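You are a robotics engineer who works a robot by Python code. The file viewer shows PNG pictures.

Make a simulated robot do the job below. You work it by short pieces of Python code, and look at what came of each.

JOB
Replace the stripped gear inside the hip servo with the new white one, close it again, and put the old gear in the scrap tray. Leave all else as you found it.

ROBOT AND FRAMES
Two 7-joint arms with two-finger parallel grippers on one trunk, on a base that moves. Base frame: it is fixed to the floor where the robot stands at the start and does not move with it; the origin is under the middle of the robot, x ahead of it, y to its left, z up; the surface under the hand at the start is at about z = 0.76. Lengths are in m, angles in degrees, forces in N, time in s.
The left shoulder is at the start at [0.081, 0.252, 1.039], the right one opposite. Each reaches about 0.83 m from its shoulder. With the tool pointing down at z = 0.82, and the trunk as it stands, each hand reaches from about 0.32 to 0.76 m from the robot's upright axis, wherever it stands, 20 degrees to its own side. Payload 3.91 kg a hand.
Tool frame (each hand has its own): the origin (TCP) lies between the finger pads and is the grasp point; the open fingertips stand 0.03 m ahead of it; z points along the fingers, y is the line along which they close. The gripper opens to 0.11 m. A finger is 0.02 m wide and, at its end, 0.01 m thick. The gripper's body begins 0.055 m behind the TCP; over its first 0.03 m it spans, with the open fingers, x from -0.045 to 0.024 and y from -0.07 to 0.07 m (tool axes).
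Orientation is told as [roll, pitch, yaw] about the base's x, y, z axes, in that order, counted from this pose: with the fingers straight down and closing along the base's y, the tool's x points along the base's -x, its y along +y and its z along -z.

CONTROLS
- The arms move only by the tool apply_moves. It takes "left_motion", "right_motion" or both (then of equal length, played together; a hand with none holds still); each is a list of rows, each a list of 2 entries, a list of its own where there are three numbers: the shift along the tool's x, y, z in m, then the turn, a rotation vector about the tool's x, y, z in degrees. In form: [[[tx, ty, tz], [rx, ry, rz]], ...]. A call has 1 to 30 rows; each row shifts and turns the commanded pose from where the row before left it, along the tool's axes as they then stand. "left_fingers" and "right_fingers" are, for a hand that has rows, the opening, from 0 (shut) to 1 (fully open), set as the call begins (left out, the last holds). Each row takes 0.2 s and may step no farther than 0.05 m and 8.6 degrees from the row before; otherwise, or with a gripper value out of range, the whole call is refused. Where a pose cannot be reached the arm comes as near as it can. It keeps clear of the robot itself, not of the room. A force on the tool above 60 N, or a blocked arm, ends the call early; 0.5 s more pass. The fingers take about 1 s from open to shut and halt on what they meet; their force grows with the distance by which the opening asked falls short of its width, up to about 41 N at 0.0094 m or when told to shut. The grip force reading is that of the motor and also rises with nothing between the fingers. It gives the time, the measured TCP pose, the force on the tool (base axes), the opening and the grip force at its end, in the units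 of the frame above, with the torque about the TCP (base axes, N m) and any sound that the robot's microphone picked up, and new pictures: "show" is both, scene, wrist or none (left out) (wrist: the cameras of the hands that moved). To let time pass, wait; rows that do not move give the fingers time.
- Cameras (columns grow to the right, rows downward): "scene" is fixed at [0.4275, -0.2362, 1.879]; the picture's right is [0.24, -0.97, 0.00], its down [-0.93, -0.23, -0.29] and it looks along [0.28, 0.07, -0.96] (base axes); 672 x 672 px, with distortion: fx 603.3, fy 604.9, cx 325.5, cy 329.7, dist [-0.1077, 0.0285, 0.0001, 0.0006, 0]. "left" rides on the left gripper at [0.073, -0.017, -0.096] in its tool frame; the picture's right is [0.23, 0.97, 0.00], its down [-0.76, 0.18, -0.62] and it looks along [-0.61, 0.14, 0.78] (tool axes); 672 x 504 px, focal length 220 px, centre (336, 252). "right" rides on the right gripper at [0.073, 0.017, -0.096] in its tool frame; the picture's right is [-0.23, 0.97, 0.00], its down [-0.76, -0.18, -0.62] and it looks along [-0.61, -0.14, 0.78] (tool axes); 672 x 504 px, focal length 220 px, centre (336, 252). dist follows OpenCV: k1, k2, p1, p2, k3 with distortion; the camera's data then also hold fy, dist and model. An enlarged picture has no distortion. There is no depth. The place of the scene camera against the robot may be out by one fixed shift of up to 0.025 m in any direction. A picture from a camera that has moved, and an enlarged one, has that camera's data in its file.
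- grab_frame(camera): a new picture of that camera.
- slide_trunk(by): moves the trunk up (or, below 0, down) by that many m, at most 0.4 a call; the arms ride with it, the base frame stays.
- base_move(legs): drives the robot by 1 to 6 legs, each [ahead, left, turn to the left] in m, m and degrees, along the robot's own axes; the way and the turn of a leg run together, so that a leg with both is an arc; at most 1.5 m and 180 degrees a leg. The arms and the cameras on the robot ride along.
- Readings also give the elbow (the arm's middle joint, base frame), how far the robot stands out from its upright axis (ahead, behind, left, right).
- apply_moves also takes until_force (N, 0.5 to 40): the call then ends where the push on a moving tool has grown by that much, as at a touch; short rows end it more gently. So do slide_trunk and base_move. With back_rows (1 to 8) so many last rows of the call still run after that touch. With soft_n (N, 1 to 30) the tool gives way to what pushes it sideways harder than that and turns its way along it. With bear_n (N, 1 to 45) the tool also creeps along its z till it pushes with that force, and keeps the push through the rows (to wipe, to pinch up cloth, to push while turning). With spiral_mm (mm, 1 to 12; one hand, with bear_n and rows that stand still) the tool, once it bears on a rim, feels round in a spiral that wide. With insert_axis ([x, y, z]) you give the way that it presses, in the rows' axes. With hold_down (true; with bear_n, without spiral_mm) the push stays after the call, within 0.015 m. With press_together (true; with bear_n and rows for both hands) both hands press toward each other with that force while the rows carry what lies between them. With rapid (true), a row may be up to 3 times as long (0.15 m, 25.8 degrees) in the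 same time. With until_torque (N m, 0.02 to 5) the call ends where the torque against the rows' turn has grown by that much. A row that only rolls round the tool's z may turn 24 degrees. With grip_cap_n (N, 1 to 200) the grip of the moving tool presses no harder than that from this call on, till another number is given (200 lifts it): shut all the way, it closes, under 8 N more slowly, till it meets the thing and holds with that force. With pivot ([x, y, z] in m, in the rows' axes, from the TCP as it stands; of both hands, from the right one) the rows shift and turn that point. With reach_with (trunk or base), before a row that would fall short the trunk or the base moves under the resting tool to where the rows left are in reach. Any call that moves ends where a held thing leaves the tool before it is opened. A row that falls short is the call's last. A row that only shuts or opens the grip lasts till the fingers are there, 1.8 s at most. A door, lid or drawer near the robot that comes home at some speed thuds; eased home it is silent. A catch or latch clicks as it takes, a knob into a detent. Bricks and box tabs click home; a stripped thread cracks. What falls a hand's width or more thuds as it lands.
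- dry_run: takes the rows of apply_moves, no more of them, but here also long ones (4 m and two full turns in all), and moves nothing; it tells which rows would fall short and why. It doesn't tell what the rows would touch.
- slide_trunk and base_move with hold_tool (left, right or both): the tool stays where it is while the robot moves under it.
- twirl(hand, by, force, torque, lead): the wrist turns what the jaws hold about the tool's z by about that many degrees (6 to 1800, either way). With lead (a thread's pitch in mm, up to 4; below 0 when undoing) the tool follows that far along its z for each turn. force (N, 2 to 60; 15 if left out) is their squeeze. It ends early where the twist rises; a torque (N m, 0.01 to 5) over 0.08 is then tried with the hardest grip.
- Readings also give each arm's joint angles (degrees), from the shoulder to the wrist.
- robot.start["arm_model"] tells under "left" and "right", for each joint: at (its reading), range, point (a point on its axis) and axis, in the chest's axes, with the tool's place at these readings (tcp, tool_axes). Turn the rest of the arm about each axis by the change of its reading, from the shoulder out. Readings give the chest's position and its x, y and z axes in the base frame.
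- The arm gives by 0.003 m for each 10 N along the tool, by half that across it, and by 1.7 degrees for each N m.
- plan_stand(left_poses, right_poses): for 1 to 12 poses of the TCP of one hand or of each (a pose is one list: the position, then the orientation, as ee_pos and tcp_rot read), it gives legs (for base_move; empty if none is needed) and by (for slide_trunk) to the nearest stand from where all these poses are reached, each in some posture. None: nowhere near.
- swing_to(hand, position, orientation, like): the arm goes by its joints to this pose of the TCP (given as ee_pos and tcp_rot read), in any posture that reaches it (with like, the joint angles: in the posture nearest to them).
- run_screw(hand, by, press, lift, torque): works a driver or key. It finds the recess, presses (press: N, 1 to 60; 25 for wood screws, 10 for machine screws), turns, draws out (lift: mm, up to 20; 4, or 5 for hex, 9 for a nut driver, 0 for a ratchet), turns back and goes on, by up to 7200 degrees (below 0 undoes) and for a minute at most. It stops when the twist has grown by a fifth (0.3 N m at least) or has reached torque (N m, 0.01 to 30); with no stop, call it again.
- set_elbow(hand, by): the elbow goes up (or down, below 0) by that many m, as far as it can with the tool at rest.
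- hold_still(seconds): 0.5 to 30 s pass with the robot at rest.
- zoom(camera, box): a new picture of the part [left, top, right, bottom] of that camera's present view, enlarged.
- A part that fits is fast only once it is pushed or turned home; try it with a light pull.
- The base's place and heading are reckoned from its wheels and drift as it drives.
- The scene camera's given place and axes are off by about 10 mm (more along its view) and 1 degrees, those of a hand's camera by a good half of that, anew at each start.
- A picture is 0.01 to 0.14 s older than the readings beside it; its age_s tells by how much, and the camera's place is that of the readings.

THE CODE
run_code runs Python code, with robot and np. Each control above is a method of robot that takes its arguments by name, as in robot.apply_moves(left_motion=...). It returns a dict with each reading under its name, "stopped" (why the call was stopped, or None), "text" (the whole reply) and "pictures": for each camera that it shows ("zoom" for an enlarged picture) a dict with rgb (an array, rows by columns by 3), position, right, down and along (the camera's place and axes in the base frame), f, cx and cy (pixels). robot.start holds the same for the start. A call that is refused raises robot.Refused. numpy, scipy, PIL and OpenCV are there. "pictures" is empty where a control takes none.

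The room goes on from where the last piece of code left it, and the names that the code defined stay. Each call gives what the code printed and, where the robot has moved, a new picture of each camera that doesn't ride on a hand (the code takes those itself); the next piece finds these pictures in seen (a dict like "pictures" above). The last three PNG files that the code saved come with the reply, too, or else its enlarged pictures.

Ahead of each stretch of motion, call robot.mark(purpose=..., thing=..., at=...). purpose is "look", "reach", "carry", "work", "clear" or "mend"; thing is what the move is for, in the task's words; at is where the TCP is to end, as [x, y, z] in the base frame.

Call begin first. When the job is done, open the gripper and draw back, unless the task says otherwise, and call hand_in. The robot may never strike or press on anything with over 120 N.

Request:
begin()

```text
The code runs in /workdir/runs/start0.
time: 0.0
left_ee_pos: [0.4475, 0.3628, 1.0244]
left_tcp_rot: [-0.1, 0.0, 0.0]
left_wrist_force: [-0.2, -0.1, -0.1]
left_ft_torque: [-0.02, -0.02, 0.01]
left_grip_width: 0.11
left_grasp_force: 0.1
left_joint angles: [134.2, 65.8, -71.2, 108.7, 104.4, -115.2, 46.9]
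left_elbow: [0.2416, 0.5441, 1.0776]
right_ee_pos: [0.4755, -0.0272, 0.9786]
right_tcp_rot: [0.0, 0.0, 0.1]
right_wrist_force: [-0.1, 0.6, 0.0]
right_ft_torque: [-0.04, 0.01, -0.01]
right_grip_width: 0.1098
right_grasp_force: 0.1
right_joint angles: [124.4, 14.0, -68.4, 96.0, -86.8, 111.7, -97.3]
right_elbow: [0.411, -0.3041, 1.0549]
trunk travel left (down, up): [-0.3, 0.214]
robot x, y, heading: [-0.0004, -0.0022, -0.1]
stands out: [0.524, 0.316, 0.617, 0.373]
chest position: [0.0651, 0.0007, 1.0496]
chest axes: [[0.8328, 0.0, -0.5536], [0.0, 1.0, 0.0], [0.5536, 0.0, 0.8328]]
at 0 s; pictures: scene
```

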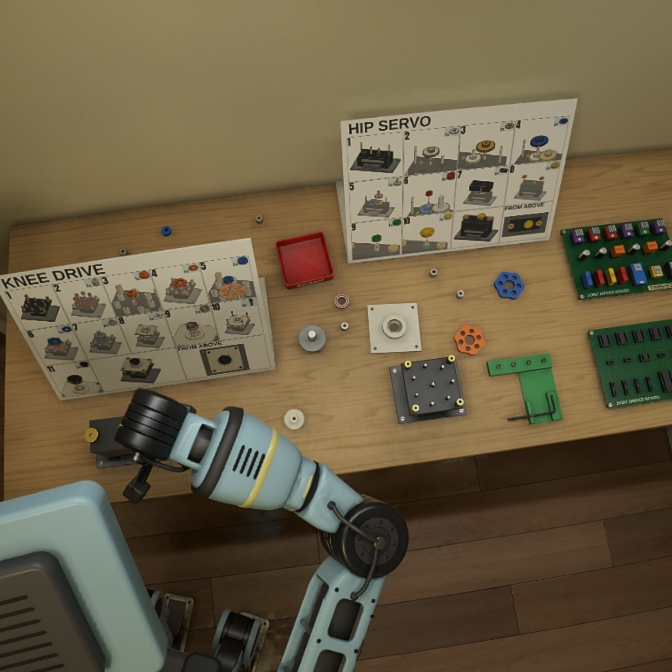

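```python
from PIL import Image
import cv2
def save(p,name):
    Image.fromarray(p['rgb']).save(name)
r=robot.zoom(camera='scene',box=[335,90,585,270]); save(r['pictures']['zoom'],'a.png'); print(r['text']); print(r['pictures']['zoom']['rgb'].shape)
r=robot.grab_frame(camera='right'); save(r['pictures']['right'],'b.png'); print(r['text'])
r=robot.grab_frame(camera='left'); save(r['pictures']['left'],'c.png'); print(r['text'])
print(robot.start.keys())
print(robot.start['arm_model'])
```

```text
2.59 times; it has an f, cx and cy of its own
(672, 672, 3)
taken
taken
dict_keys(['stopped', 'text', 'time', 'left_ee_pos', 'left_tcp_rot', 'left_wrist_force', 'left_ft_torque', 'left_grip_width', 'left_grasp_force', 'left_joint angles', 'left_elbow', 'right_ee_pos', 'right_tcp_rot', 'right_wrist_force', 'right_ft_torque', 'right_grip_width', 'right_grasp_force', 'right_joint angles', 'right_elbow', 'trunk travel left (down, up)', 'robot x, y, heading', 'stands out', 'chest position', 'chest axes', 'pictures', 'arm_model'])
{'left': {'at': [134.2, 65.75, -71.23, 108.7, 104.41, -115.17, 46.91], 'range': [[-66.0, 170.0], [-23.0, 147.0], [-147.0, 147.0], [2.0, 144.0], [-164.0, 164.0], [-115.0, 115.0], [-172.0, 172.0]], 'point': [[0.02, 0.182, 0.0], [0.02, 0.252, 0.0], [0.0494, 0.343, 0.0286], [0.1298, 0.5438, 0.1203], [0.1694, 0.501, 0.2049], [0.2278, 0.363, 0.3504], [0.2582, 0.3629, 0.3046]], 'axis': [[0.0, -1.0, 0.0], [-0.6972, 0.0, 0.7169], [-0.2944, -0.9118, -0.2863], [0.8704, -0.1321, -0.4743], [-0.2794, 0.6607, -0.6968], [-0.6093, -0.6828, -0.4032], [-0.5529, 0.0013, 0.8333]], 'slides': [False, False, False, False, False, False, False], 'tcp': [0.3328, 0.3627, 0.1921], 'tool_axes': [[-0.8333, 0.0005, -0.5529], [0.0011, 1.0, -0.0009], [0.5529, -0.0013, -0.8333]]}, 'right': {'at':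 [124.41, 13.99, -68.35, 95.97, -86.78, 111.66, -97.27], 'range': [[-66.0, 170.0], [-23.0, 147.0], [-147.0, 147.0], [2.0, 144.0], [-164.0, 164.0], [-115.0, 115.0], [-172.0, 172.0]], 'point': [[0.02, -0.182, 0.0], [0.02, -0.252, 0.0], [0.0999, -0.2761, 0.0547], [0.2857, -0.3054, 0.1954], [0.2991, -0.2192, 0.2497], [0.2769, -0.0265, 0.3274], [0.3074, -0.0266, 0.2816]], 'axis': [[0.0, -1.0, 0.0], [0.5651, 0.0, -0.825], [0.8006, -0.2418, 0.5483], [-0.5988, -0.3579, 0.7165], [-0.1061, 0.9222, 0.372], [-0.8262, 0.1264, -0.5491], [0.5534, -0.0005, -0.8329]], 'slides': [False, False, False, False, False, False, False], 'tcp': [0.3821, -0.0266, 0.1691], 'tool_axes': [[-0.8329, -0.0001, -0.5534], [0.0002, 1.0, -0.0005], [0.5534, -0.0005, -0.8329]]}}
at 0 s; pictures: a.png, b.png, c.png
```

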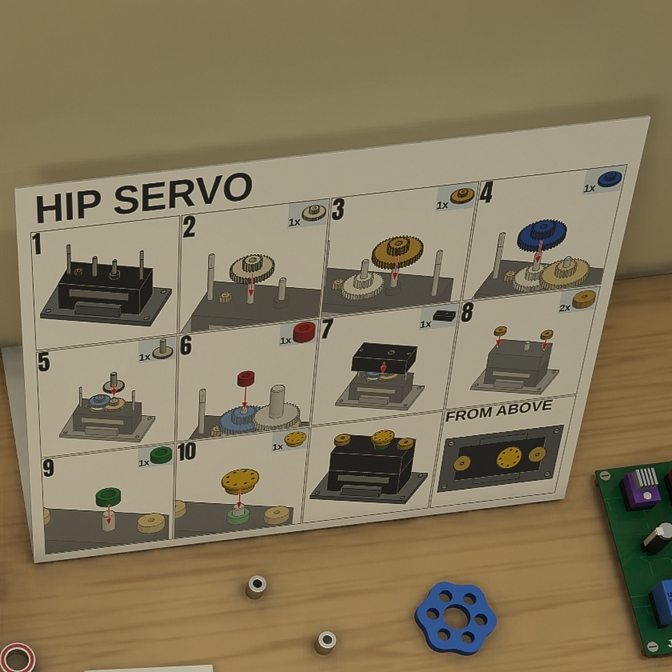

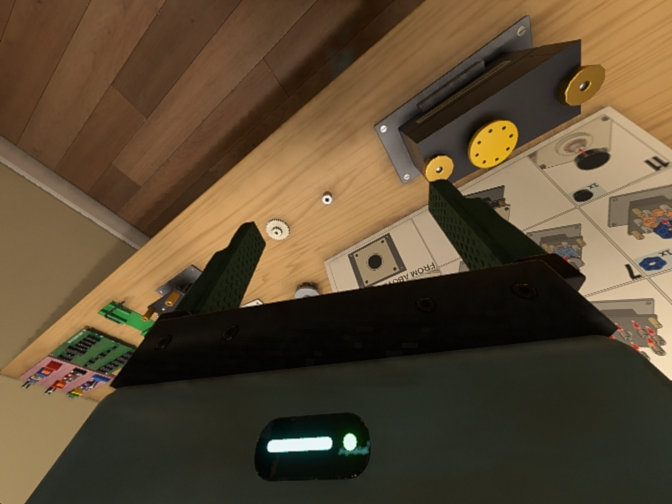

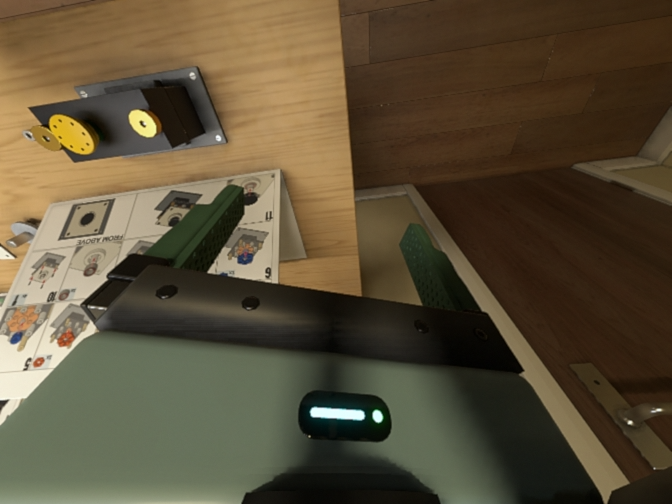

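```python
def zoom(cam,box,name=None):
    r=robot.zoom(camera=cam,box=[int(b) for b in box]); p=r['pictures']['zoom']
    if name: save(p,name)
    return p
zoom('scene',[340,120,460,225],'a.png')
zoom('scene',[450,105,570,215],'b.png')
zoom('scene',[340,170,460,270],'c.png')
```

```text
at 0 s; pictures: a.png, b.png, c.png
```

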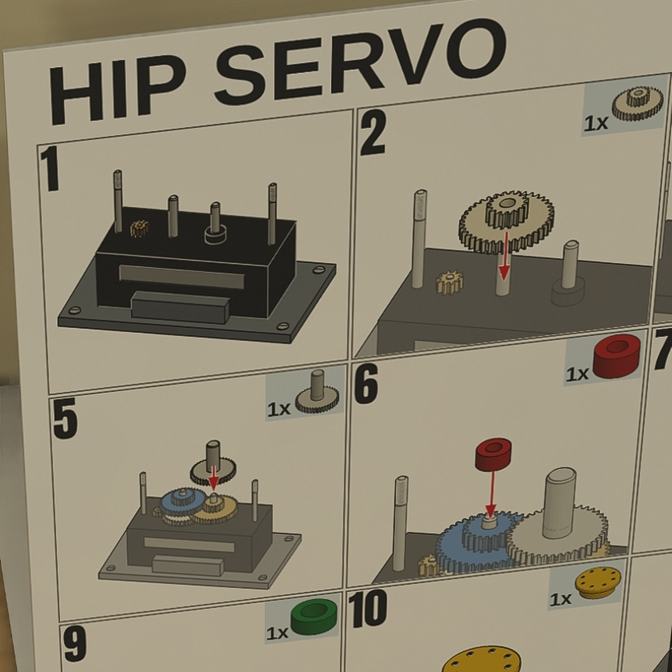

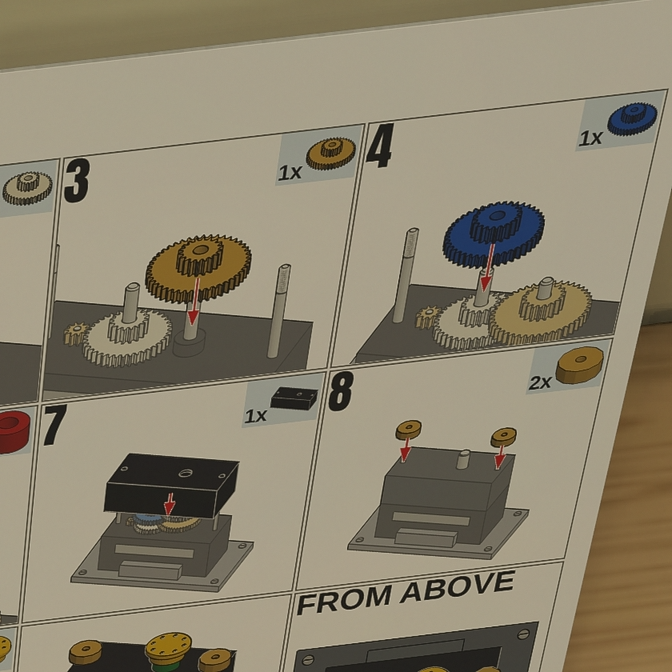

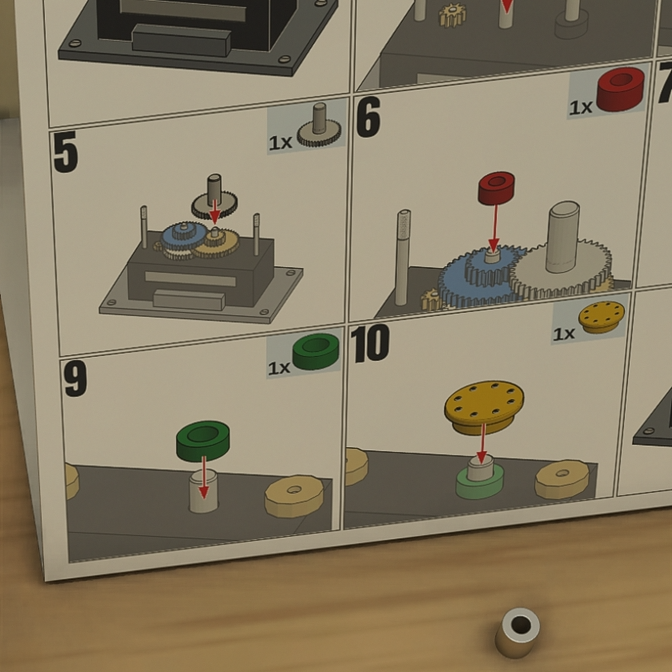

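```python
zoom('scene',[445,155,565,265],'a.png')
zoom('right',[365,0,625,220],'b.png')
zoom('left',[10,30,240,200],'c.png')
```

```text
at 0 s; pictures: a.png, b.png, c.png
```

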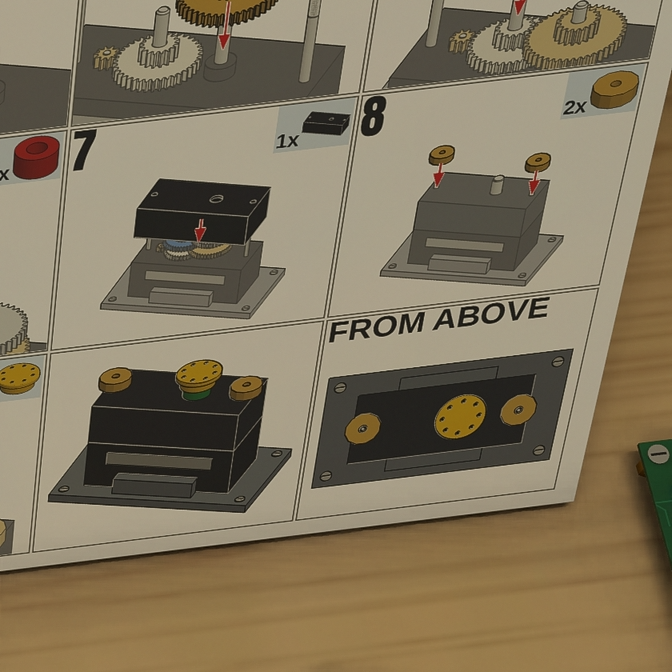

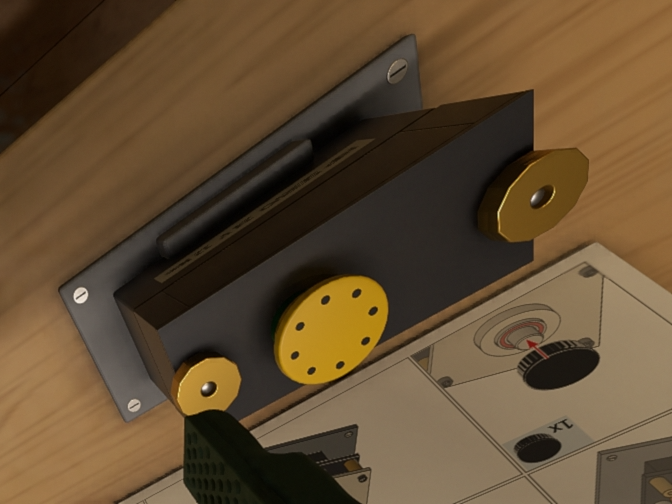

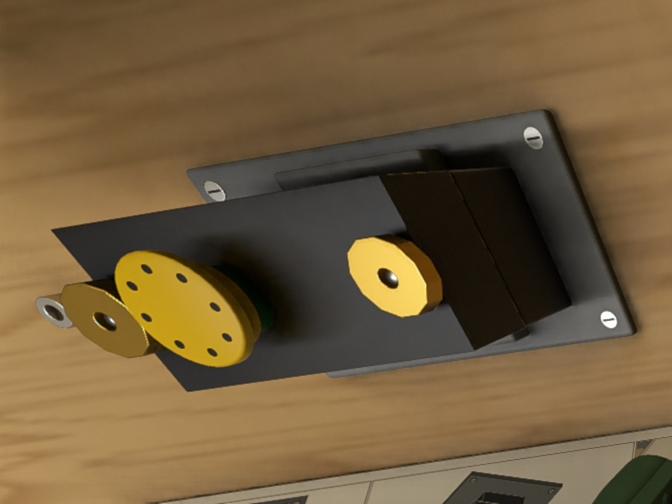

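```python
zoom('scene',[240,220,480,460],'a.png')
zoom('scene',[265,390,325,450],'b.png')
zoom('scene',[60,330,300,520],'c.png')
for k,v in robot.start['pictures']['scene'].items():
    if k!='rgb': print(k,v)
```

```text
position [ 0.4275 -0.2362  1.879 ]
right [ 0.2383 -0.9712  0.    ]
down [-0.9286 -0.2279 -0.2929]
along [ 0.2845  0.0698 -0.9561]
f 603.3
cx 325.5
cy 329.7
fy 604.9
dist [-1.077e-01  2.850e-02  1.000e-04  6.000e-04  0.000e+00]
model radial
age_s 0.078
at 0 s; pictures: a.png, b.png, c.png
```

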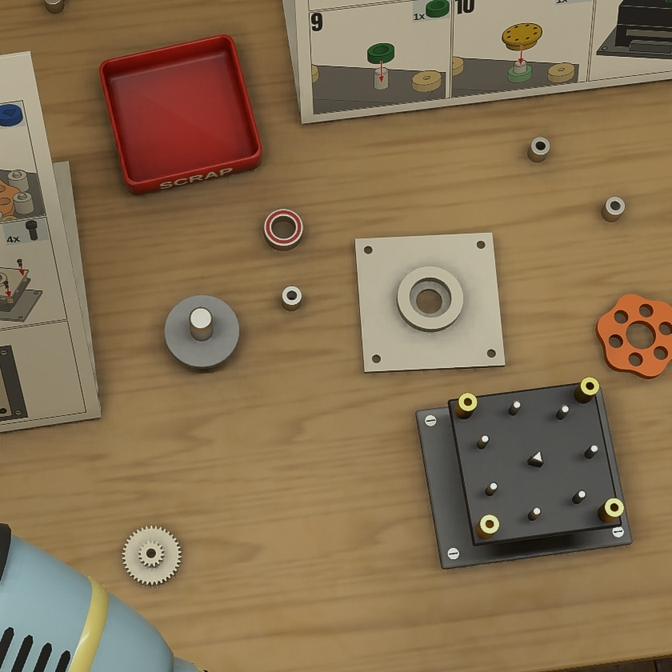

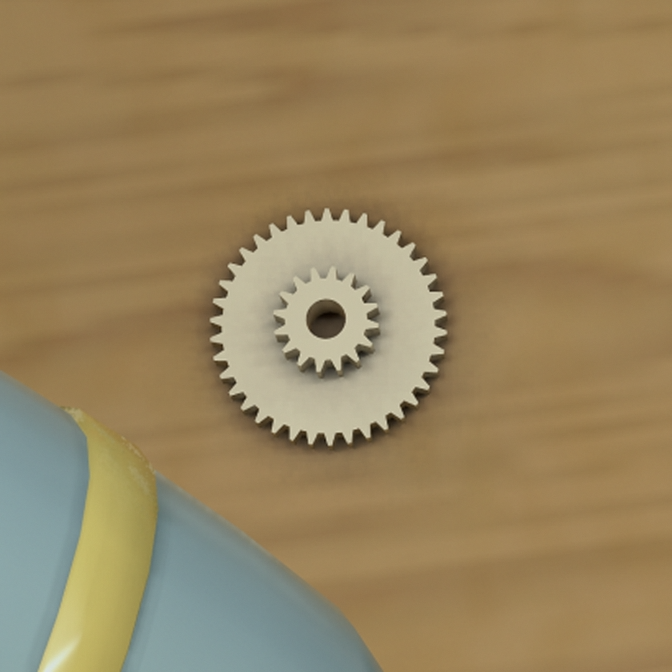

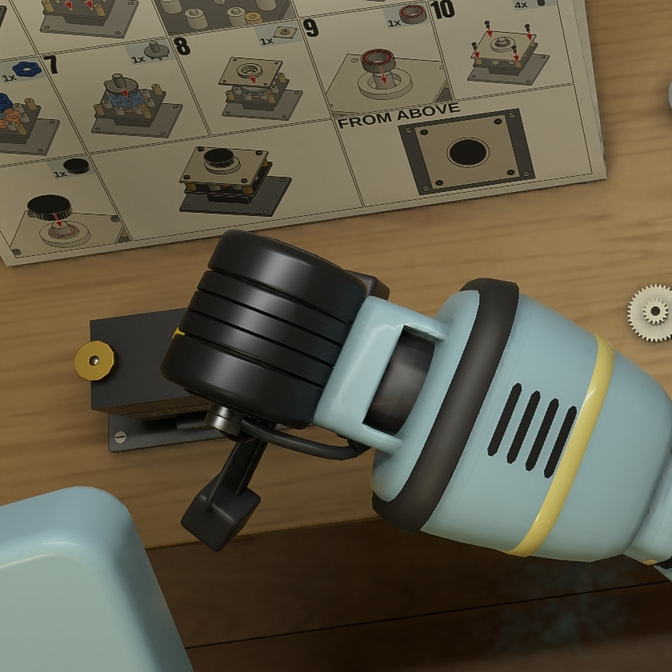

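```python
from scipy.spatial.transform import Rotation as Rot
np.set_printoptions(precision=4,suppress=True)
def ray(p,u,v):
    fy=p.get('fy',p['f'])
    if 'dist' in p and p['dist'] is not None and np.any(np.array(p['dist'])!=0):
        K=np.array([[p['f'],0,p['cx']],[0,fy,p['cy']],[0,0,1]])
        x,y=cv2.undistortPoints(np.array([[[u,v]]],float),K,np.array(p['dist'],float))[0,0]
    else:
        x=(u-p['cx'])/p['f'];y=(v-p['cy'])/fy
    d=x*np.array(p['right'])+y*np.array(p['down'])+np.array(p['along'])
    return np.array(p['position']),d/np.linalg.norm(d)
def onz(p,u,v,z):
    o,d=ray(p,u,v); return o+d*(z-o[2])/d[2]
def proj(p,X):
    X=np.atleast_2d(X)-np.array(p['position'])
    z=X@np.array(p['along']);x=X@np.array(p['right'])/z;y=X@np.array(p['down'])/z
    if 'dist' in p and p['dist'] is not None:
        k1,k2,p1,p2,k3=p['dist'];r2=x*x+y*y;f=1+k1*r2+k2*r2*r2+k3*r2**3
        x,y=x*f+2*p1*x*y+p2*(r2+2*x*x),y*f+p1*(r2+2*y*y)+2*p2*x*y
    return np.stack([x*p['f']+p['cx'],y*p.get('fy',p['f'])+p['cy']],1)
def tri(obs):
    A=np.zeros((3,3));b=np.zeros(3);R=[]
    for p,u,v in obs:
        o,d=ray(p,u,v);M=np.eye(3)-np.outer(d,d);A+=M;b+=M@o;R.append((o,M))
    X=np.linalg.solve(A,b)
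    return X,[round(float(np.linalg.norm(M@(X-o)))*1000,1) for o,M in R]
R0=zoom('right',[365,0,625,220]); L0=zoom('left',[10,30,240,200]); S0=zoom('scene',[60,330,300,520])
for p in (R0,L0,S0): print({k:v for k,v in p.items() if k!='rgb'})
print('nutL',tri([(R0,542,196),(L0,388,277)]),tri([(R0,542,196),(L0,388,277),(S0,94,360)]))
print('nutR',tri([(R0,208,388),(L0,106,320)]))
print('horn',tri([(R0,333,331),(L0,181,311)]))
print('screw near-left',tri([(R0,397,71),(L0,533,138)]),tri([(R0,397,71),(L0,533,138),(S0,120,437)]))
print('screw near-right',tri([(R0,80,295),(L0,214,191)]))
print('lid NL',tri([(R0,533,90),(L0,380,175)]))
print('lid NR',tri([(R0,160,329),(L0,51,229)]))
print('lid FL',tri([(R0,534,264),(L0,474,349)]))
print('plate NL',tri([(R0,414,34),(L0,549,109)]))
print('plate NR',tri([(R0,59,289),(L0,187,170)]))
```

```text
{'position': array([ 0.4015, -0.0111,  1.0762]), 'right': array([0.2256, 0.9742, 0.0012]), 'down': array([ 0.7621, -0.1773,  0.6227]), 'along': array([ 0.6069, -0.1396, -0.7825]), 'f': 503.8, 'cx': -28.3, 'cy': 577.3, 'age_s': 0.023}
{'position': array([0.3754, 0.3465, 1.1209]), 'right': array([-0.2276,  0.9737, -0.0014]), 'down': array([0.7613, 0.1789, 0.6232]), 'along': array([ 0.6072,  0.1407, -0.782 ]), 'f': 642.5, 'cx': 952.5, 'cy': 652.3, 'age_s': 0.041}
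{'position': array([ 0.4275, -0.2362,  1.879 ]), 'right': array([ 0.2383, -0.9712,  0.    ]), 'down': array([-0.9286, -0.2279, -0.2929]), 'along': array([ 0.2845,  0.0698, -0.9561]), 'f': 1630.2, 'cx': 740.8, 'cy': 70.8, 'age_s': 0.078}
nutL (array([0.4511, 0.1687, 0.8719]), [3.0, 3.0]) (array([0.4514, 0.1721, 0.8739]), [5.4, 2.7, 4.9])
nutR (array([0.4899, 0.0669, 0.8706]), [1.9, 1.9])
horn (array([0.4752, 0.1053, 0.8815]), [2.5, 2.5])
screw near-left (array([0.4116, 0.1737, 0.7748]), [3.4, 3.4]) (array([0.4114, 0.1768, 0.7783]), [5.7, 3.3, 5.1])
screw near-right (array([0.4644, 0.0342, 0.7742]), [1.9, 1.9])
lid NL (array([0.4237, 0.1652, 0.8586]), [3.2, 3.2])
lid NR (array([0.4667, 0.0514, 0.8588]), [2.1, 2.1])
lid FL (array([0.4745, 0.1848, 0.8605]), [1.9, 1.9])
plate NL (array([0.4009, 0.1798, 0.7708]), [3.0, 3.0])
plate NR (array([0.4594, 0.024 , 0.7718]), [1.8, 1.8])
at 0 s; pictures: 014_zoom.png, 015_zoom.png, 016_zoom.png
```

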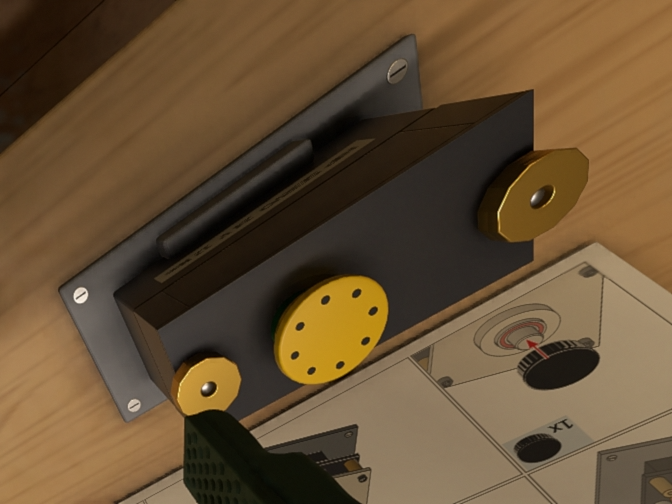

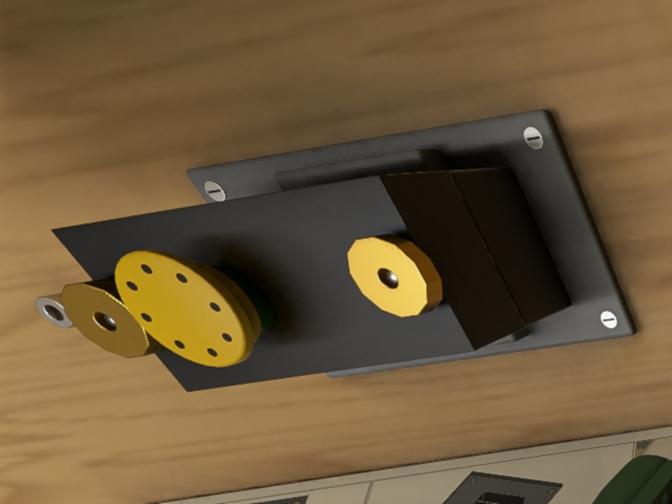

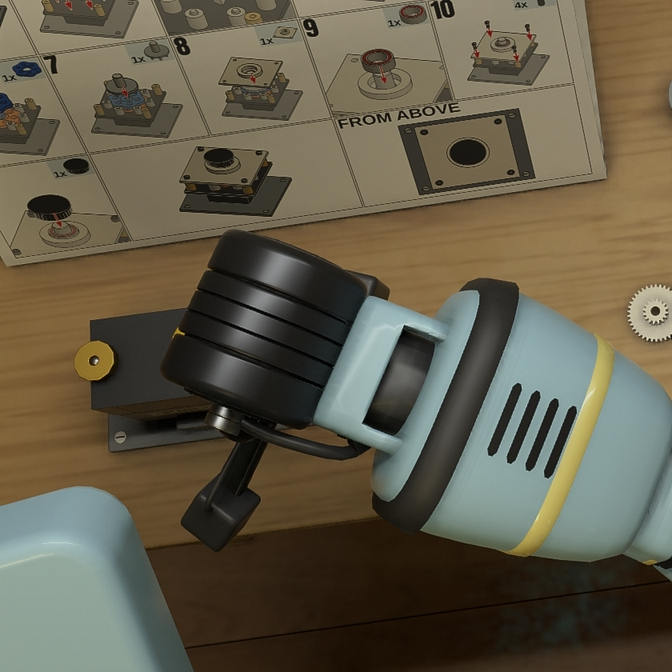

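```python
S=robot.start['pictures']['scene']
zt=0.765
for n,(u,v) in dict(gear=(294,419),tray=(305,262),trayNL=(287,290),trayNR=(333,282),trayFL=(276,243),trayFR=(323,234),cardKneeBL=(62,401),cardKneeBR=(274,369),edge1=(110,480),edge2=(390,468),edge3=(660,432),disc=(312,338),kneeBase=(402,423),kneeBaseFL=(389,366),plate=(370,353),sleeve=(345,326)).items():
    print(n,onz(S,u,v,zt))
R1=robot.grab_frame(camera='right')['pictures']['right']; L1=robot.grab_frame(camera='left')['pictures']['left']
print('gear',tri([(R1,277,229),(S,294,418.5)]))
print('sleeve near gear', onz(R1,327,198,0.778), onz(R1,327,198,0.765))
zoom('right',[230,150,380,262],'a.png')
zoom('left',[0,0,360,270],'b.png')
zoom('scene',[0,220,300,520],'c.png')
```

```text
gear [ 0.5775 -0.1393  0.765 ]
tray [ 0.8866 -0.0813  0.765 ]
trayNL [ 0.8202 -0.0616  0.765 ]
trayNR [ 0.8582 -0.1458  0.765 ]
trayFL [ 0.9131 -0.0137  0.765 ]
trayFR [ 0.9551 -0.1015  0.765 ]
cardKneeBL [0.5018 0.299  0.765 ]
cardKneeBR [ 0.6602 -0.0786  0.765 ]
edge1 [0.3864 0.1598 0.765 ]
edge2 [ 0.5324 -0.331   0.765 ]
edge3 [ 0.7136 -0.8196  0.765 ]
disc [ 0.7366 -0.1336  0.765 ]
kneeBase [ 0.6177 -0.3353  0.765 ]
kneeBaseFL [ 0.7179 -0.2891  0.765 ]
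plate [ 0.7342 -0.2485  0.765 ]
sleeve [ 0.7752 -0.1897  0.765 ]
gear (array([ 0.5722, -0.1436,  0.7753]), [5.9, 5.9])
sleeve near gear [ 0.5324 -0.0544  0.778 ] [ 0.5381 -0.0563  0.765 ]
at 0 s; pictures: a.png, b.png, c.png
```

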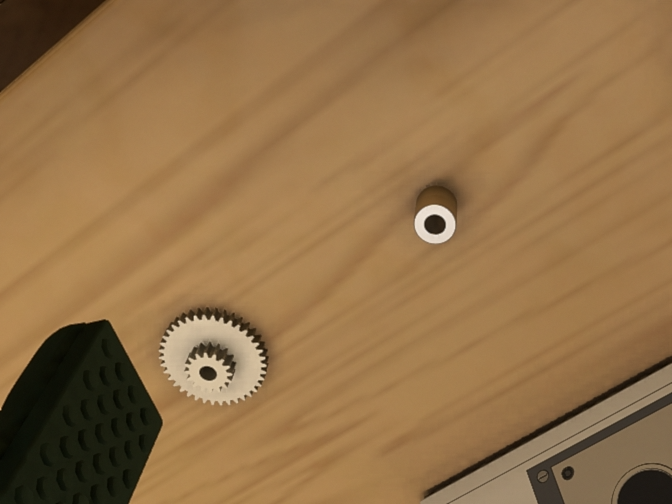

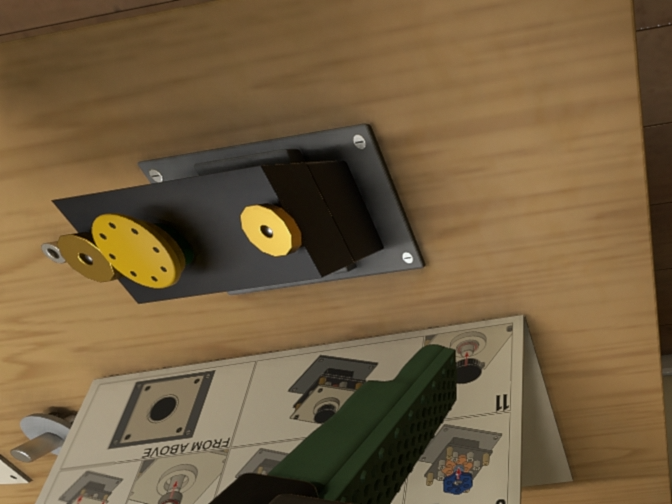

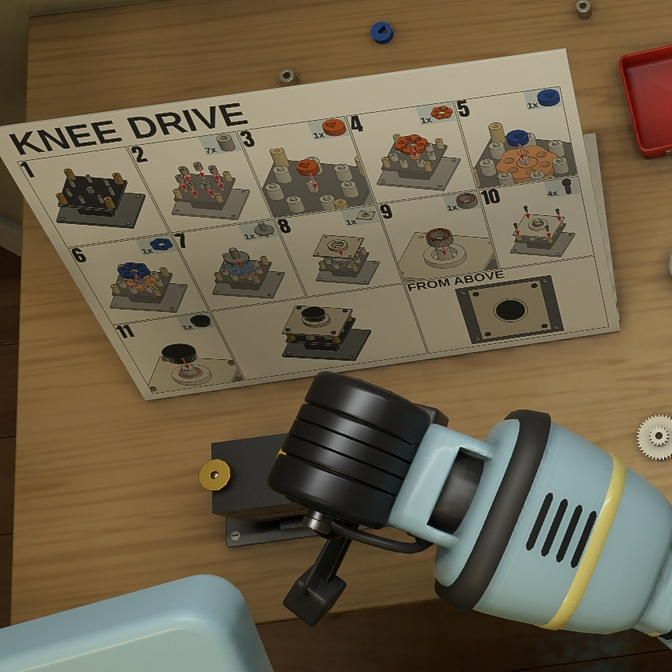

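```python
import pickle
RT0=np.diag([-1.,1.,-1.])
def Rm(rpy): return Rot.from_euler('xyz',rpy,degrees=True).as_matrix()@RT0
def rpy_of(R): return Rot.from_matrix(R@RT0.T).as_euler('xyz',degrees=True)
ST=dict(robot.start)
def upd(r):
    global ST
    for k,v in r.items():
        if k not in('pictures',): ST[k]=v
    return r
def pose(h='right'): return np.array(ST[h+'_ee_pos']),Rm(ST[h+'_tcp_rot'])
def brief(r,h='right'):
    print('t',r.get('time'),'pos',r[h+'_ee_pos'],'rot',r[h+'_tcp_rot'],'F',r[h+'_wrist_force'],'T',r[h+'_ft_torque'],'w',r[h+'_grip_width'],'g',r[h+'_grasp_force'],'stopped',r['stopped'])
def rows_from(p0,R0_,poses):
    rows=[];p,R=p0,R0_
    for q,Q in poses:
        rows.append([[float(x) for x in R.T@(q-p)],[float(x) for x in Rot.from_matrix(R.T@Q).as_rotvec(degrees=True)]]);p,R=q,Q
    return rows
TH=np.radians(20.5); U=np.array([np.cos(TH),np.sin(TH),0]); V=np.array([-np.sin(TH),np.cos(TH),0]); Z=np.array([0,0,1.])
def uv(X): X=np.array(X); return np.array([X@U,X@V,X[2]])
def xy(u,v,z): return u*U+v*V+z*Z
p0,Rr=pose()
def dry(targets):
    r=robot.dry_run(right_motion=rows_from(*pose(),[(np.array(p),Rm(o)) for p,o in targets])); print(r['text'])
Y=-69.5
dry([([0.475,0.105,0.95],[0,0,Y]),([0.475,0.105,0.90],[0,0,Y]),([0.451,0.17,0.895],[0,0,Y]),([0.465,0.13,0.85],[0,0,Y]),([0.465,0.13,0.95],[0,0,Y]),(xy(0.42,-0.2,0.80),[0,0,Y]),(xy(0.54,-0.2,0.80),[0,0,Y]),(xy(0.42,-0.45,0.80),[0,0,Y]),(xy(0.55,-0.45,0.80),[0,0,Y])])
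dry([([0.7,-0.1,0.95],[0,0,Y]),([0.87,-0.085,0.82],[0,0,Y])])
dry([([0.7,-0.1,0.95],[0,0,0]),([0.86,-0.085,0.81],[0,-35,0])])
RA=[zoom('right',b) for b in ([365,100,485,190],[450,100,570,190],[500,10,620,100])]
zoom('right',[170,200,290,290],'a.png'); zoom('right',[410,165,530,255],'b.png'); save(RA[1],'c.png')
```

```text
right hand would fall short: row 3 (row 3: the arm would meet the robot's body; short by 0.019 m and 0.0 degrees; another posture of the arm reaches the last pose; with reach_with the robot looks for a place from which the rows are in reach)
right hand would fall short: row 1, 2 (row 1: the arm is stretched; short by 0.004 m and 1.0 degrees; no clear posture reaches the last pose from here; it does with the base 0.2 m ahead and 0.0 to the left and the trunk moved by -0.15; with reach_with the robot looks for a place from which the rows are in reach)
right hand would fall short: row 1, 2 (row 1: the arm is stretched; short by 0.005 m and 0.0 degrees; no clear posture reaches the last pose from here; it does with the base 0.1 m ahead and 0.0 to the left and the trunk moved by -0.15; with reach_with the robot looks for a place from which the rows are in reach)
at 0 s; pictures: scene, a.png, b.png, c.png
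```

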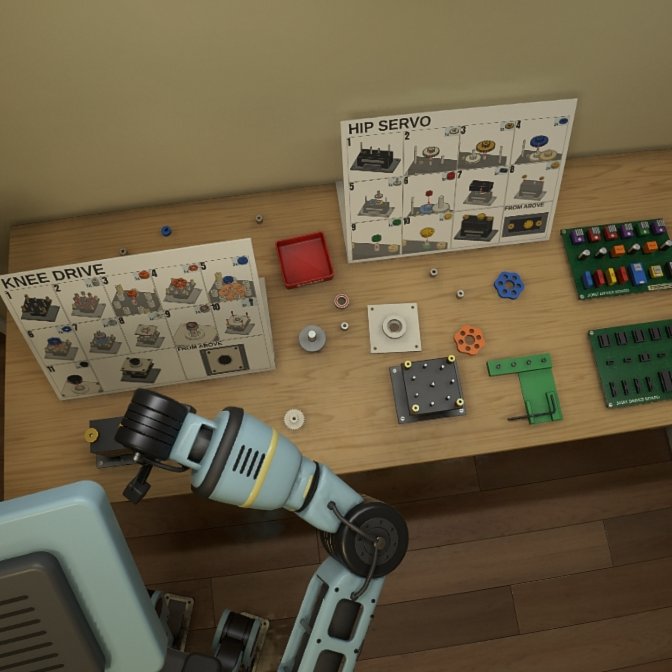

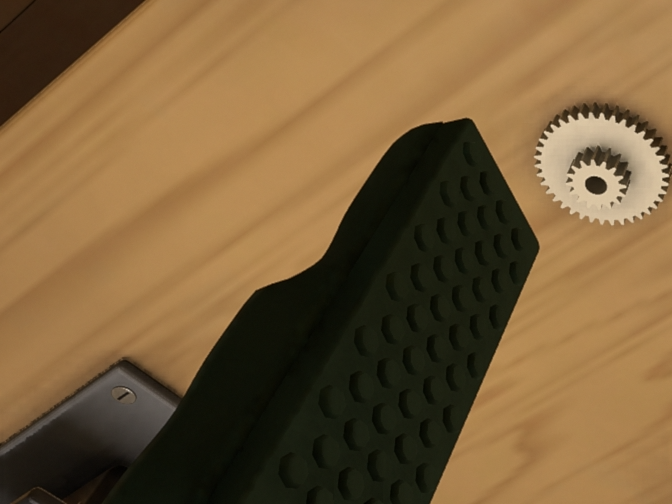

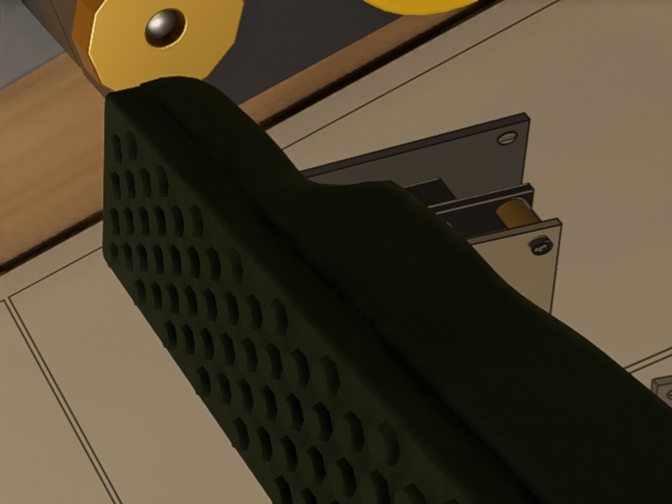

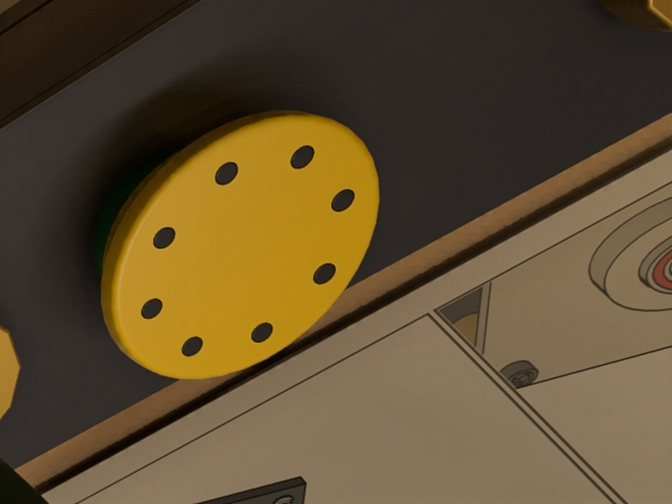

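```python
def dry(targets,h='right'):
    r=robot.dry_run(**{h+'_motion':rows_from(*pose(h),[(np.array(p),Rm(o)) for p,o in targets])}); print(r['text'])
for z in (0.85,0.90,0.95):
    for y in (0.135,0.15,0.17):
        print(z,y,end=' ');dry([([0.475,0.105,0.95],[0,0,Y]),([0.4646,y,z],[0,0,Y])])
print('left')
dry([([0.451,0.17,0.95],[0,0,0]),([0.451,0.17,0.89],[0,0,0]),([0.451,0.17,0.89],[0,0,60]),([0.451,0.17,0.89],[0,0,-70]),([0.49,0.067,0.89],[0,0,-70]),([0.49,0.067,0.95],[0,0,0]),(xy(0.43,0.12,0.797),[0,0,Y]),(xy(0.52,0.14,0.797),[0,0,Y])],'left')
# table's left end and card from left camera
for n,(u,v) in dict(end1=(339,5),end2=(353,190),cardBL=(280,169),cardBR=(52,203),cardback=(306,258)).items(): print(n,uv(onz(L1,u,v,0.765)))
for n,(u,v) in dict(edge1=(428,3),edge2=(150,238),cardBR=(325,261),sleeve=(327,195),gear=(277,229)).items(): print(n,uv(onz(R1,u,v,0.765)))
# finger tips in the tool frame
FA=zoom('right',[170,200,290,290]); FB=zoom('right',[410,165,530,255])
p,R=pose()
for P,(u,v) in ((FA,(470,119)),(FA,(540,248)),(FB,(105,95)),(FB,(103,255))):
    print(R.T@(onz(P,u,v,p[2]-0.03)-p))
save(R1,'a.png')
```

```text
0.85 0.135 every row is in reach
0.85 0.15 every row is in reach
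0.85 0.17 right hand would fall short: row 2 (row 2: the arm would meet the robot's body; short by 0.02 m and 0.0 degrees; no clear posture reaches the last pose from here; it does with the base 0.1 m ahead and 0.0 to the left; it does with the tool turned by [14.0, 5.0, 0.0] degrees about the base axes; with reach_with the robot looks for a place from which the rows are in reach)
0.9 0.135 every row is in reach
0.9 0.15 every row is in reach
0.9 0.17 right hand would fall short: row 2 (row 2: the arm would meet the robot's body; short by 0.031 m and 0.0 degrees; no clear posture reaches the last pose from here; it does with the base 0.071 m ahead and 0.071 to the left; it does with the tool turned by [14.0, 5.0, 0.0] degrees about the base axes; with reach_with the robot looks for a place from which the rows are in reach)
0.95 0.135 every row is in reach
0.95 0.15 right hand would fall short: row 2 (row 2: the arm would meet the robot's body; short by 0.011 m and 0.0 degrees; the last pose is in reach with the trunk moved by 0.05 m; with reach_with the robot looks for a place from which the rows are in reach)
0.95 0.17 right hand would fall short: row 2 (row 2: the arm would meet the robot's body; short by 0.031 m and 0.0 degrees; no clear posture reaches the last pose from here; it does with the base 0.071 m ahead and 0.071 to the left; it does with the tool turned by [14.0, 5.0, 0.0] degrees about the base axes; with reach_with the robot looks for a place from which the rows are in reach)
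left
left hand would fall short: row 5, 6 (row 5: the arm would meet the other arm; short by 0.02 m and 0.0 degrees; another posture of the arm reaches the last pose; with reach_with the robot looks for a place from which the rows are in reach)
end1 [0.4126 0.2036 0.765 ]
end2 [0.625  0.2019 0.765 ]
cardBL [0.5754 0.0895 0.765 ]
cardBR [ 0.5814 -0.3257  0.765 ]
cardback [0.7623 0.0912 0.765 ]
edge1 [ 0.3749 -0.0473  0.765 ]
edge2 [ 0.3763 -0.5369  0.765 ]
cardBR [ 0.5854 -0.3165  0.765 ]
sleeve [ 0.4803 -0.2384  0.765 ]
gear [ 0.4835 -0.3425  0.765 ]
[ 0.0131 -0.054   0.03  ]
[-0.0066 -0.0539  0.03  ]
[0.0141 0.0588 0.03  ]
[-0.0053  0.0591  0.03  ]
at 0 s; pictures: scene, a.png
```

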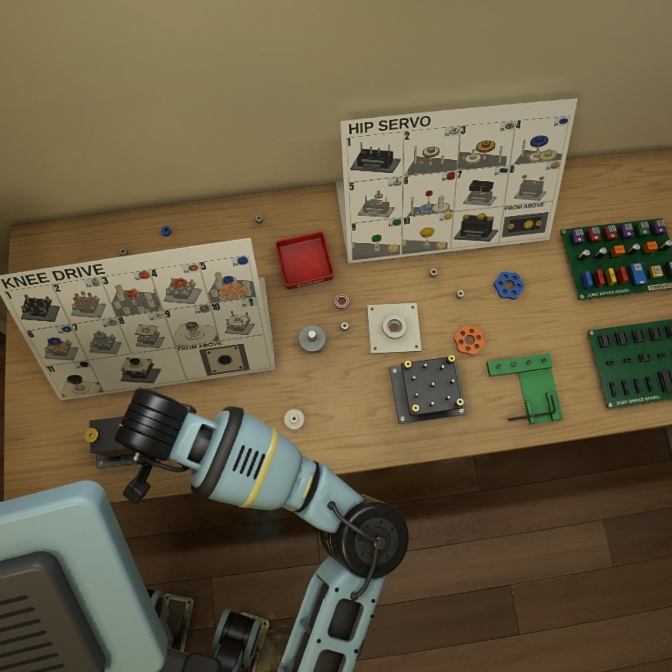

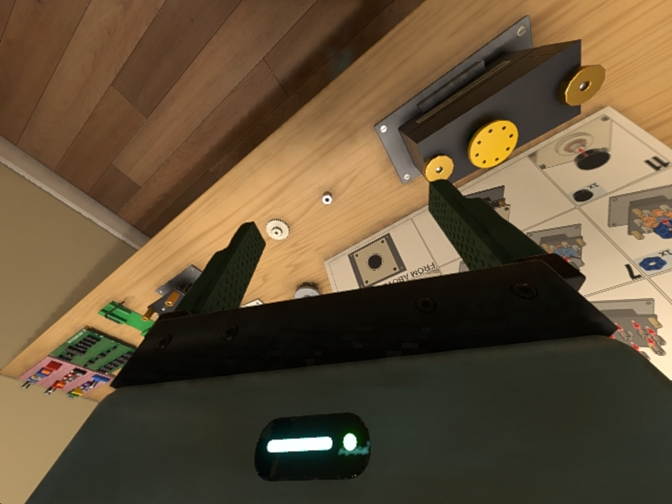

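```python
for (u,v) in ((418,186),(520,177),(590,168),(360,186)): print(uv(onz(L1,u,v,0.0)))
for (u,v) in ((175,595),(240,615),(268,625)): print('base',onz(S,u,v,0.25))
print(uv(onz(L1,630,415,1.0)))
zoom('scene',[0,430,330,672],'a.png'); save(L1,'b.png')
```

```text
[0.9734 0.5615 0.    ]
[0.9912 1.0743 0.    ]
[0.9879 1.4027 0.    ]
[0.9346 0.2591 0.    ]
base [0.1352 0.0876 0.25  ]
base [ 0.1312 -0.0865  0.25  ]
base [ 0.1257 -0.1612  0.25  ]
[0.9852 0.6331 1.    ]
at 0 s; pictures: a.png, b.png
```

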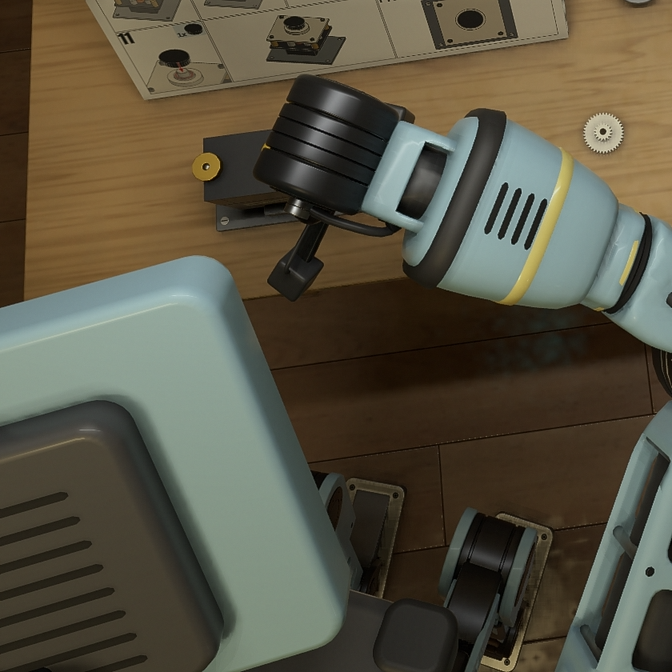

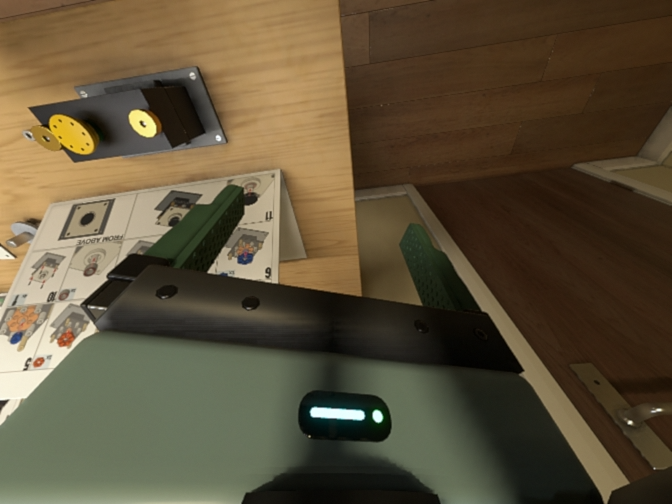

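```python
robot.mark(purpose='reach',thing='hip servo',at=[0.455,0.141,0.979])
r=upd(robot.base_move(legs=[[0,0,20.5]])); print(r['text'])
def grab(cam='right',name=None):
    p=robot.grab_frame(camera=cam)['pictures'][cam]
    if name: save(p,name)
    return p
C1=grab('right','a.png'); grab('left','b.png')
```

```text
time: 1.6
left_ee_pos: [0.2881, 0.4983, 1.0261]
left_tcp_rot: [0.0, 0.0, 21.1]
left_wrist_force: [0.2, -0.8, 0.3]
left_ft_torque: [0.01, 0.02, 0.0]
left_grip_width: 0.11
left_grasp_force: 0.0
left_joint angles: [134.2, 65.8, -71.2, 108.7, 104.4, -115.1, 46.9]
left_elbow: [0.0283, 0.5944, 1.0808]
right_ee_pos: [0.4552, 0.1462, 0.9785]
right_tcp_rot: [0.0, -0.1, 21.0]
right_wrist_force: [0.5, 0.1, -0.3]
right_ft_torque: [-0.03, 0.03, 0.02]
right_grip_width: 0.1098
right_grasp_force: 0.0
right_joint angles: [124.4, 14.0, -68.4, 96.0, -86.8, 111.7, -97.3]
right_elbow: [0.4927, -0.1394, 1.0524]
trunk travel left (down, up): [-0.3, 0.214]
robot x, y, heading: [0.0015, 0.0007, 21.2]
stands out: [0.524, 0.316, 0.617, 0.373]
chest position: [0.06, 0.0232, 1.0489]
chest axes: [[0.7773, 0.2988, -0.5537], [-0.3587, 0.9335, 0.0002], [0.5169, 0.1984, 0.8327]]
at 2 s; pictures: scene, a.png, b.png
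```

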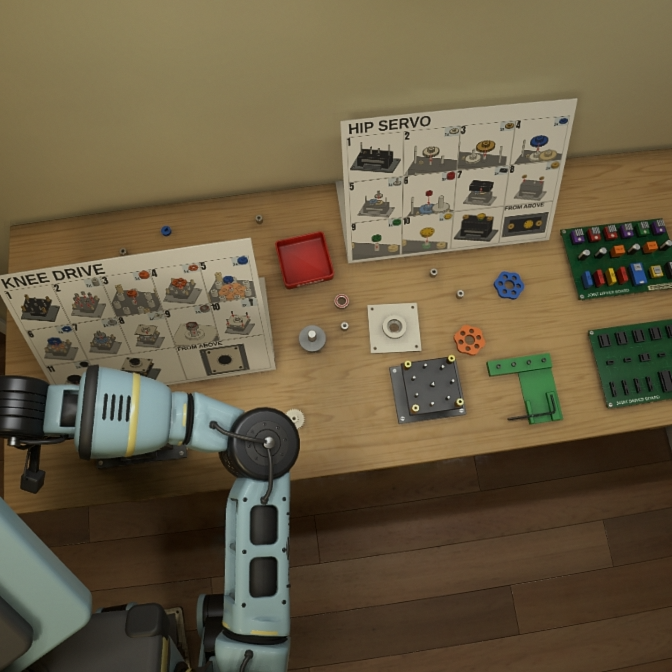

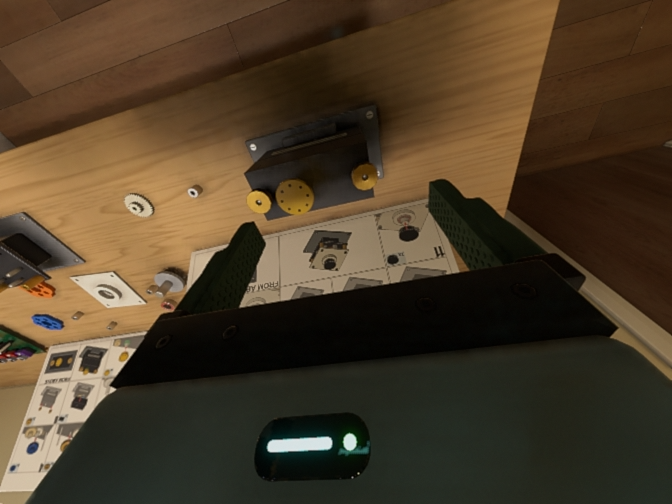

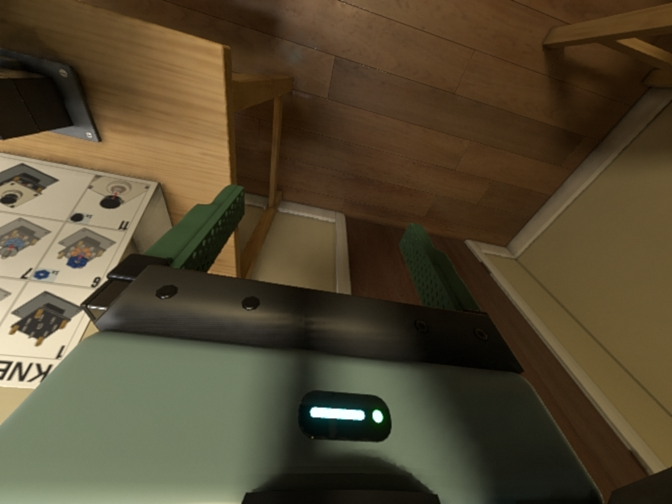

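```python
from scipy.spatial.transform import Slerp
def path_poses(p0,Ra,wps,Rb=None,step=0.03,astep=8.0,blend=0.025,rwin=(0,1),minrows=2):
    pts=[np.array(p0,float)]+[np.array(w,float) for w in wps]
    dense=[pts[0]]
    for i in range(1,len(pts)-1):
        a,b,c=pts[i-1],pts[i],pts[i+1]
        la,lc=np.linalg.norm(b-a),np.linalg.norm(c-b)
        if la<1e-6 or lc<1e-6: continue
        bl=blend[i-1] if hasattr(blend,'__len__') else blend
        s=b-(b-a)/la*min(bl,la*(0.9 if i==1 else 0.5)); e=b+(c-b)/lc*min(bl,lc*(0.9 if i==len(pts)-2 else 0.5))
        for t in np.linspace(0,1,15): dense.append((1-t)**2*s+2*t*(1-t)*b+t*t*e)
    dense.append(pts[-1]); dense=np.array(dense)
    s=np.r_[0,np.cumsum(np.linalg.norm(np.diff(dense,axis=0),axis=1))]; L=s[-1]
    Rb=Ra if Rb is None else Rb
    ang=np.degrees(Rot.from_matrix(Ra.T@Rb).magnitude())
    n=max(minrows,int(np.ceil(1.4*L/step)),int(np.ceil(1.4*ang/astep/(rwin[1]-rwin[0]))))
    n=min(n,30)
    t=np.arange(1,n+1)/n; e=0.25*t+0.75*(3*t*t-2*t**3)
    sl=Slerp([0,1],Rot.from_matrix([Ra,Rb]))
    out=[]
    for x in e:
        p=np.array([np.interp(x*L,s,dense[:,k]) for k in range(3)]) if L>1e-9 else pts[-1]
        out.append((p,sl(float(np.clip((x-rwin[0])/(rwin[1]-rwin[0]),0,1))).as_matrix()))
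    return out
def go(wps,rpy=None,w=None,h='right',step=0.03,blend=0.025,rwin=(0,1),minrows=2,quiet=False,**kw):
    p,R=pose(h)
    Rb=Rm(rpy) if rpy is not None else R
    rows=rows_from(p,R,path_poses(p,R,wps,Rb,step=step,blend=blend,rwin=rwin,minrows=minrows))
    a={h+'_motion':rows}; a.update(kw)
    if w is not None: a[h+'_fingers']=float(min(1,w/0.11))
    r=upd(robot.apply_moves(**a))
    if not quiet: brief(r,h)
    return r
def zat(X,size=112,name=None,cam='right'):
    P=grab(cam); u,v=proj(P,np.array(X,float))[0]; W,H=P['rgb'].shape[1],P['rgb'].shape[0]
    hw=size/2; hh=hw*H/W
    u=min(max(u,hw),W-hw); v=min(max(v,hh),H-hh)
    return zoom(cam,[round(u-hw),round(v-hh),round(u-hw)+size,round(v-hh)+round(2*hh)],name)
K1=zoom('right',[232,100,392,220],'a.png'); K1b=zoom('right',[110,160,222,244]); K1pose=pose()
robot.mark(purpose='reach',thing='yellow horn of the hip servo',at=[0.475,0.105,0.94])
go([[0.465,0.125,0.962]],[0,0,-25],w=0.085)
K2=zat([0.47,0.118,0.83],200,'b.png'); K2f=grab('right','c.png'); K2pose=pose()
```

```text
t 3.7 pos [0.4635, 0.1261, 0.9635] rot [-0.3, -0.1, -24.9] F [0.9, -0.5, 0.2] T [0.01, -0.03, -0.01] w 0.085 g 0.0 stopped None
at 4 s; pictures: scene, a.png, b.png, c.png
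```

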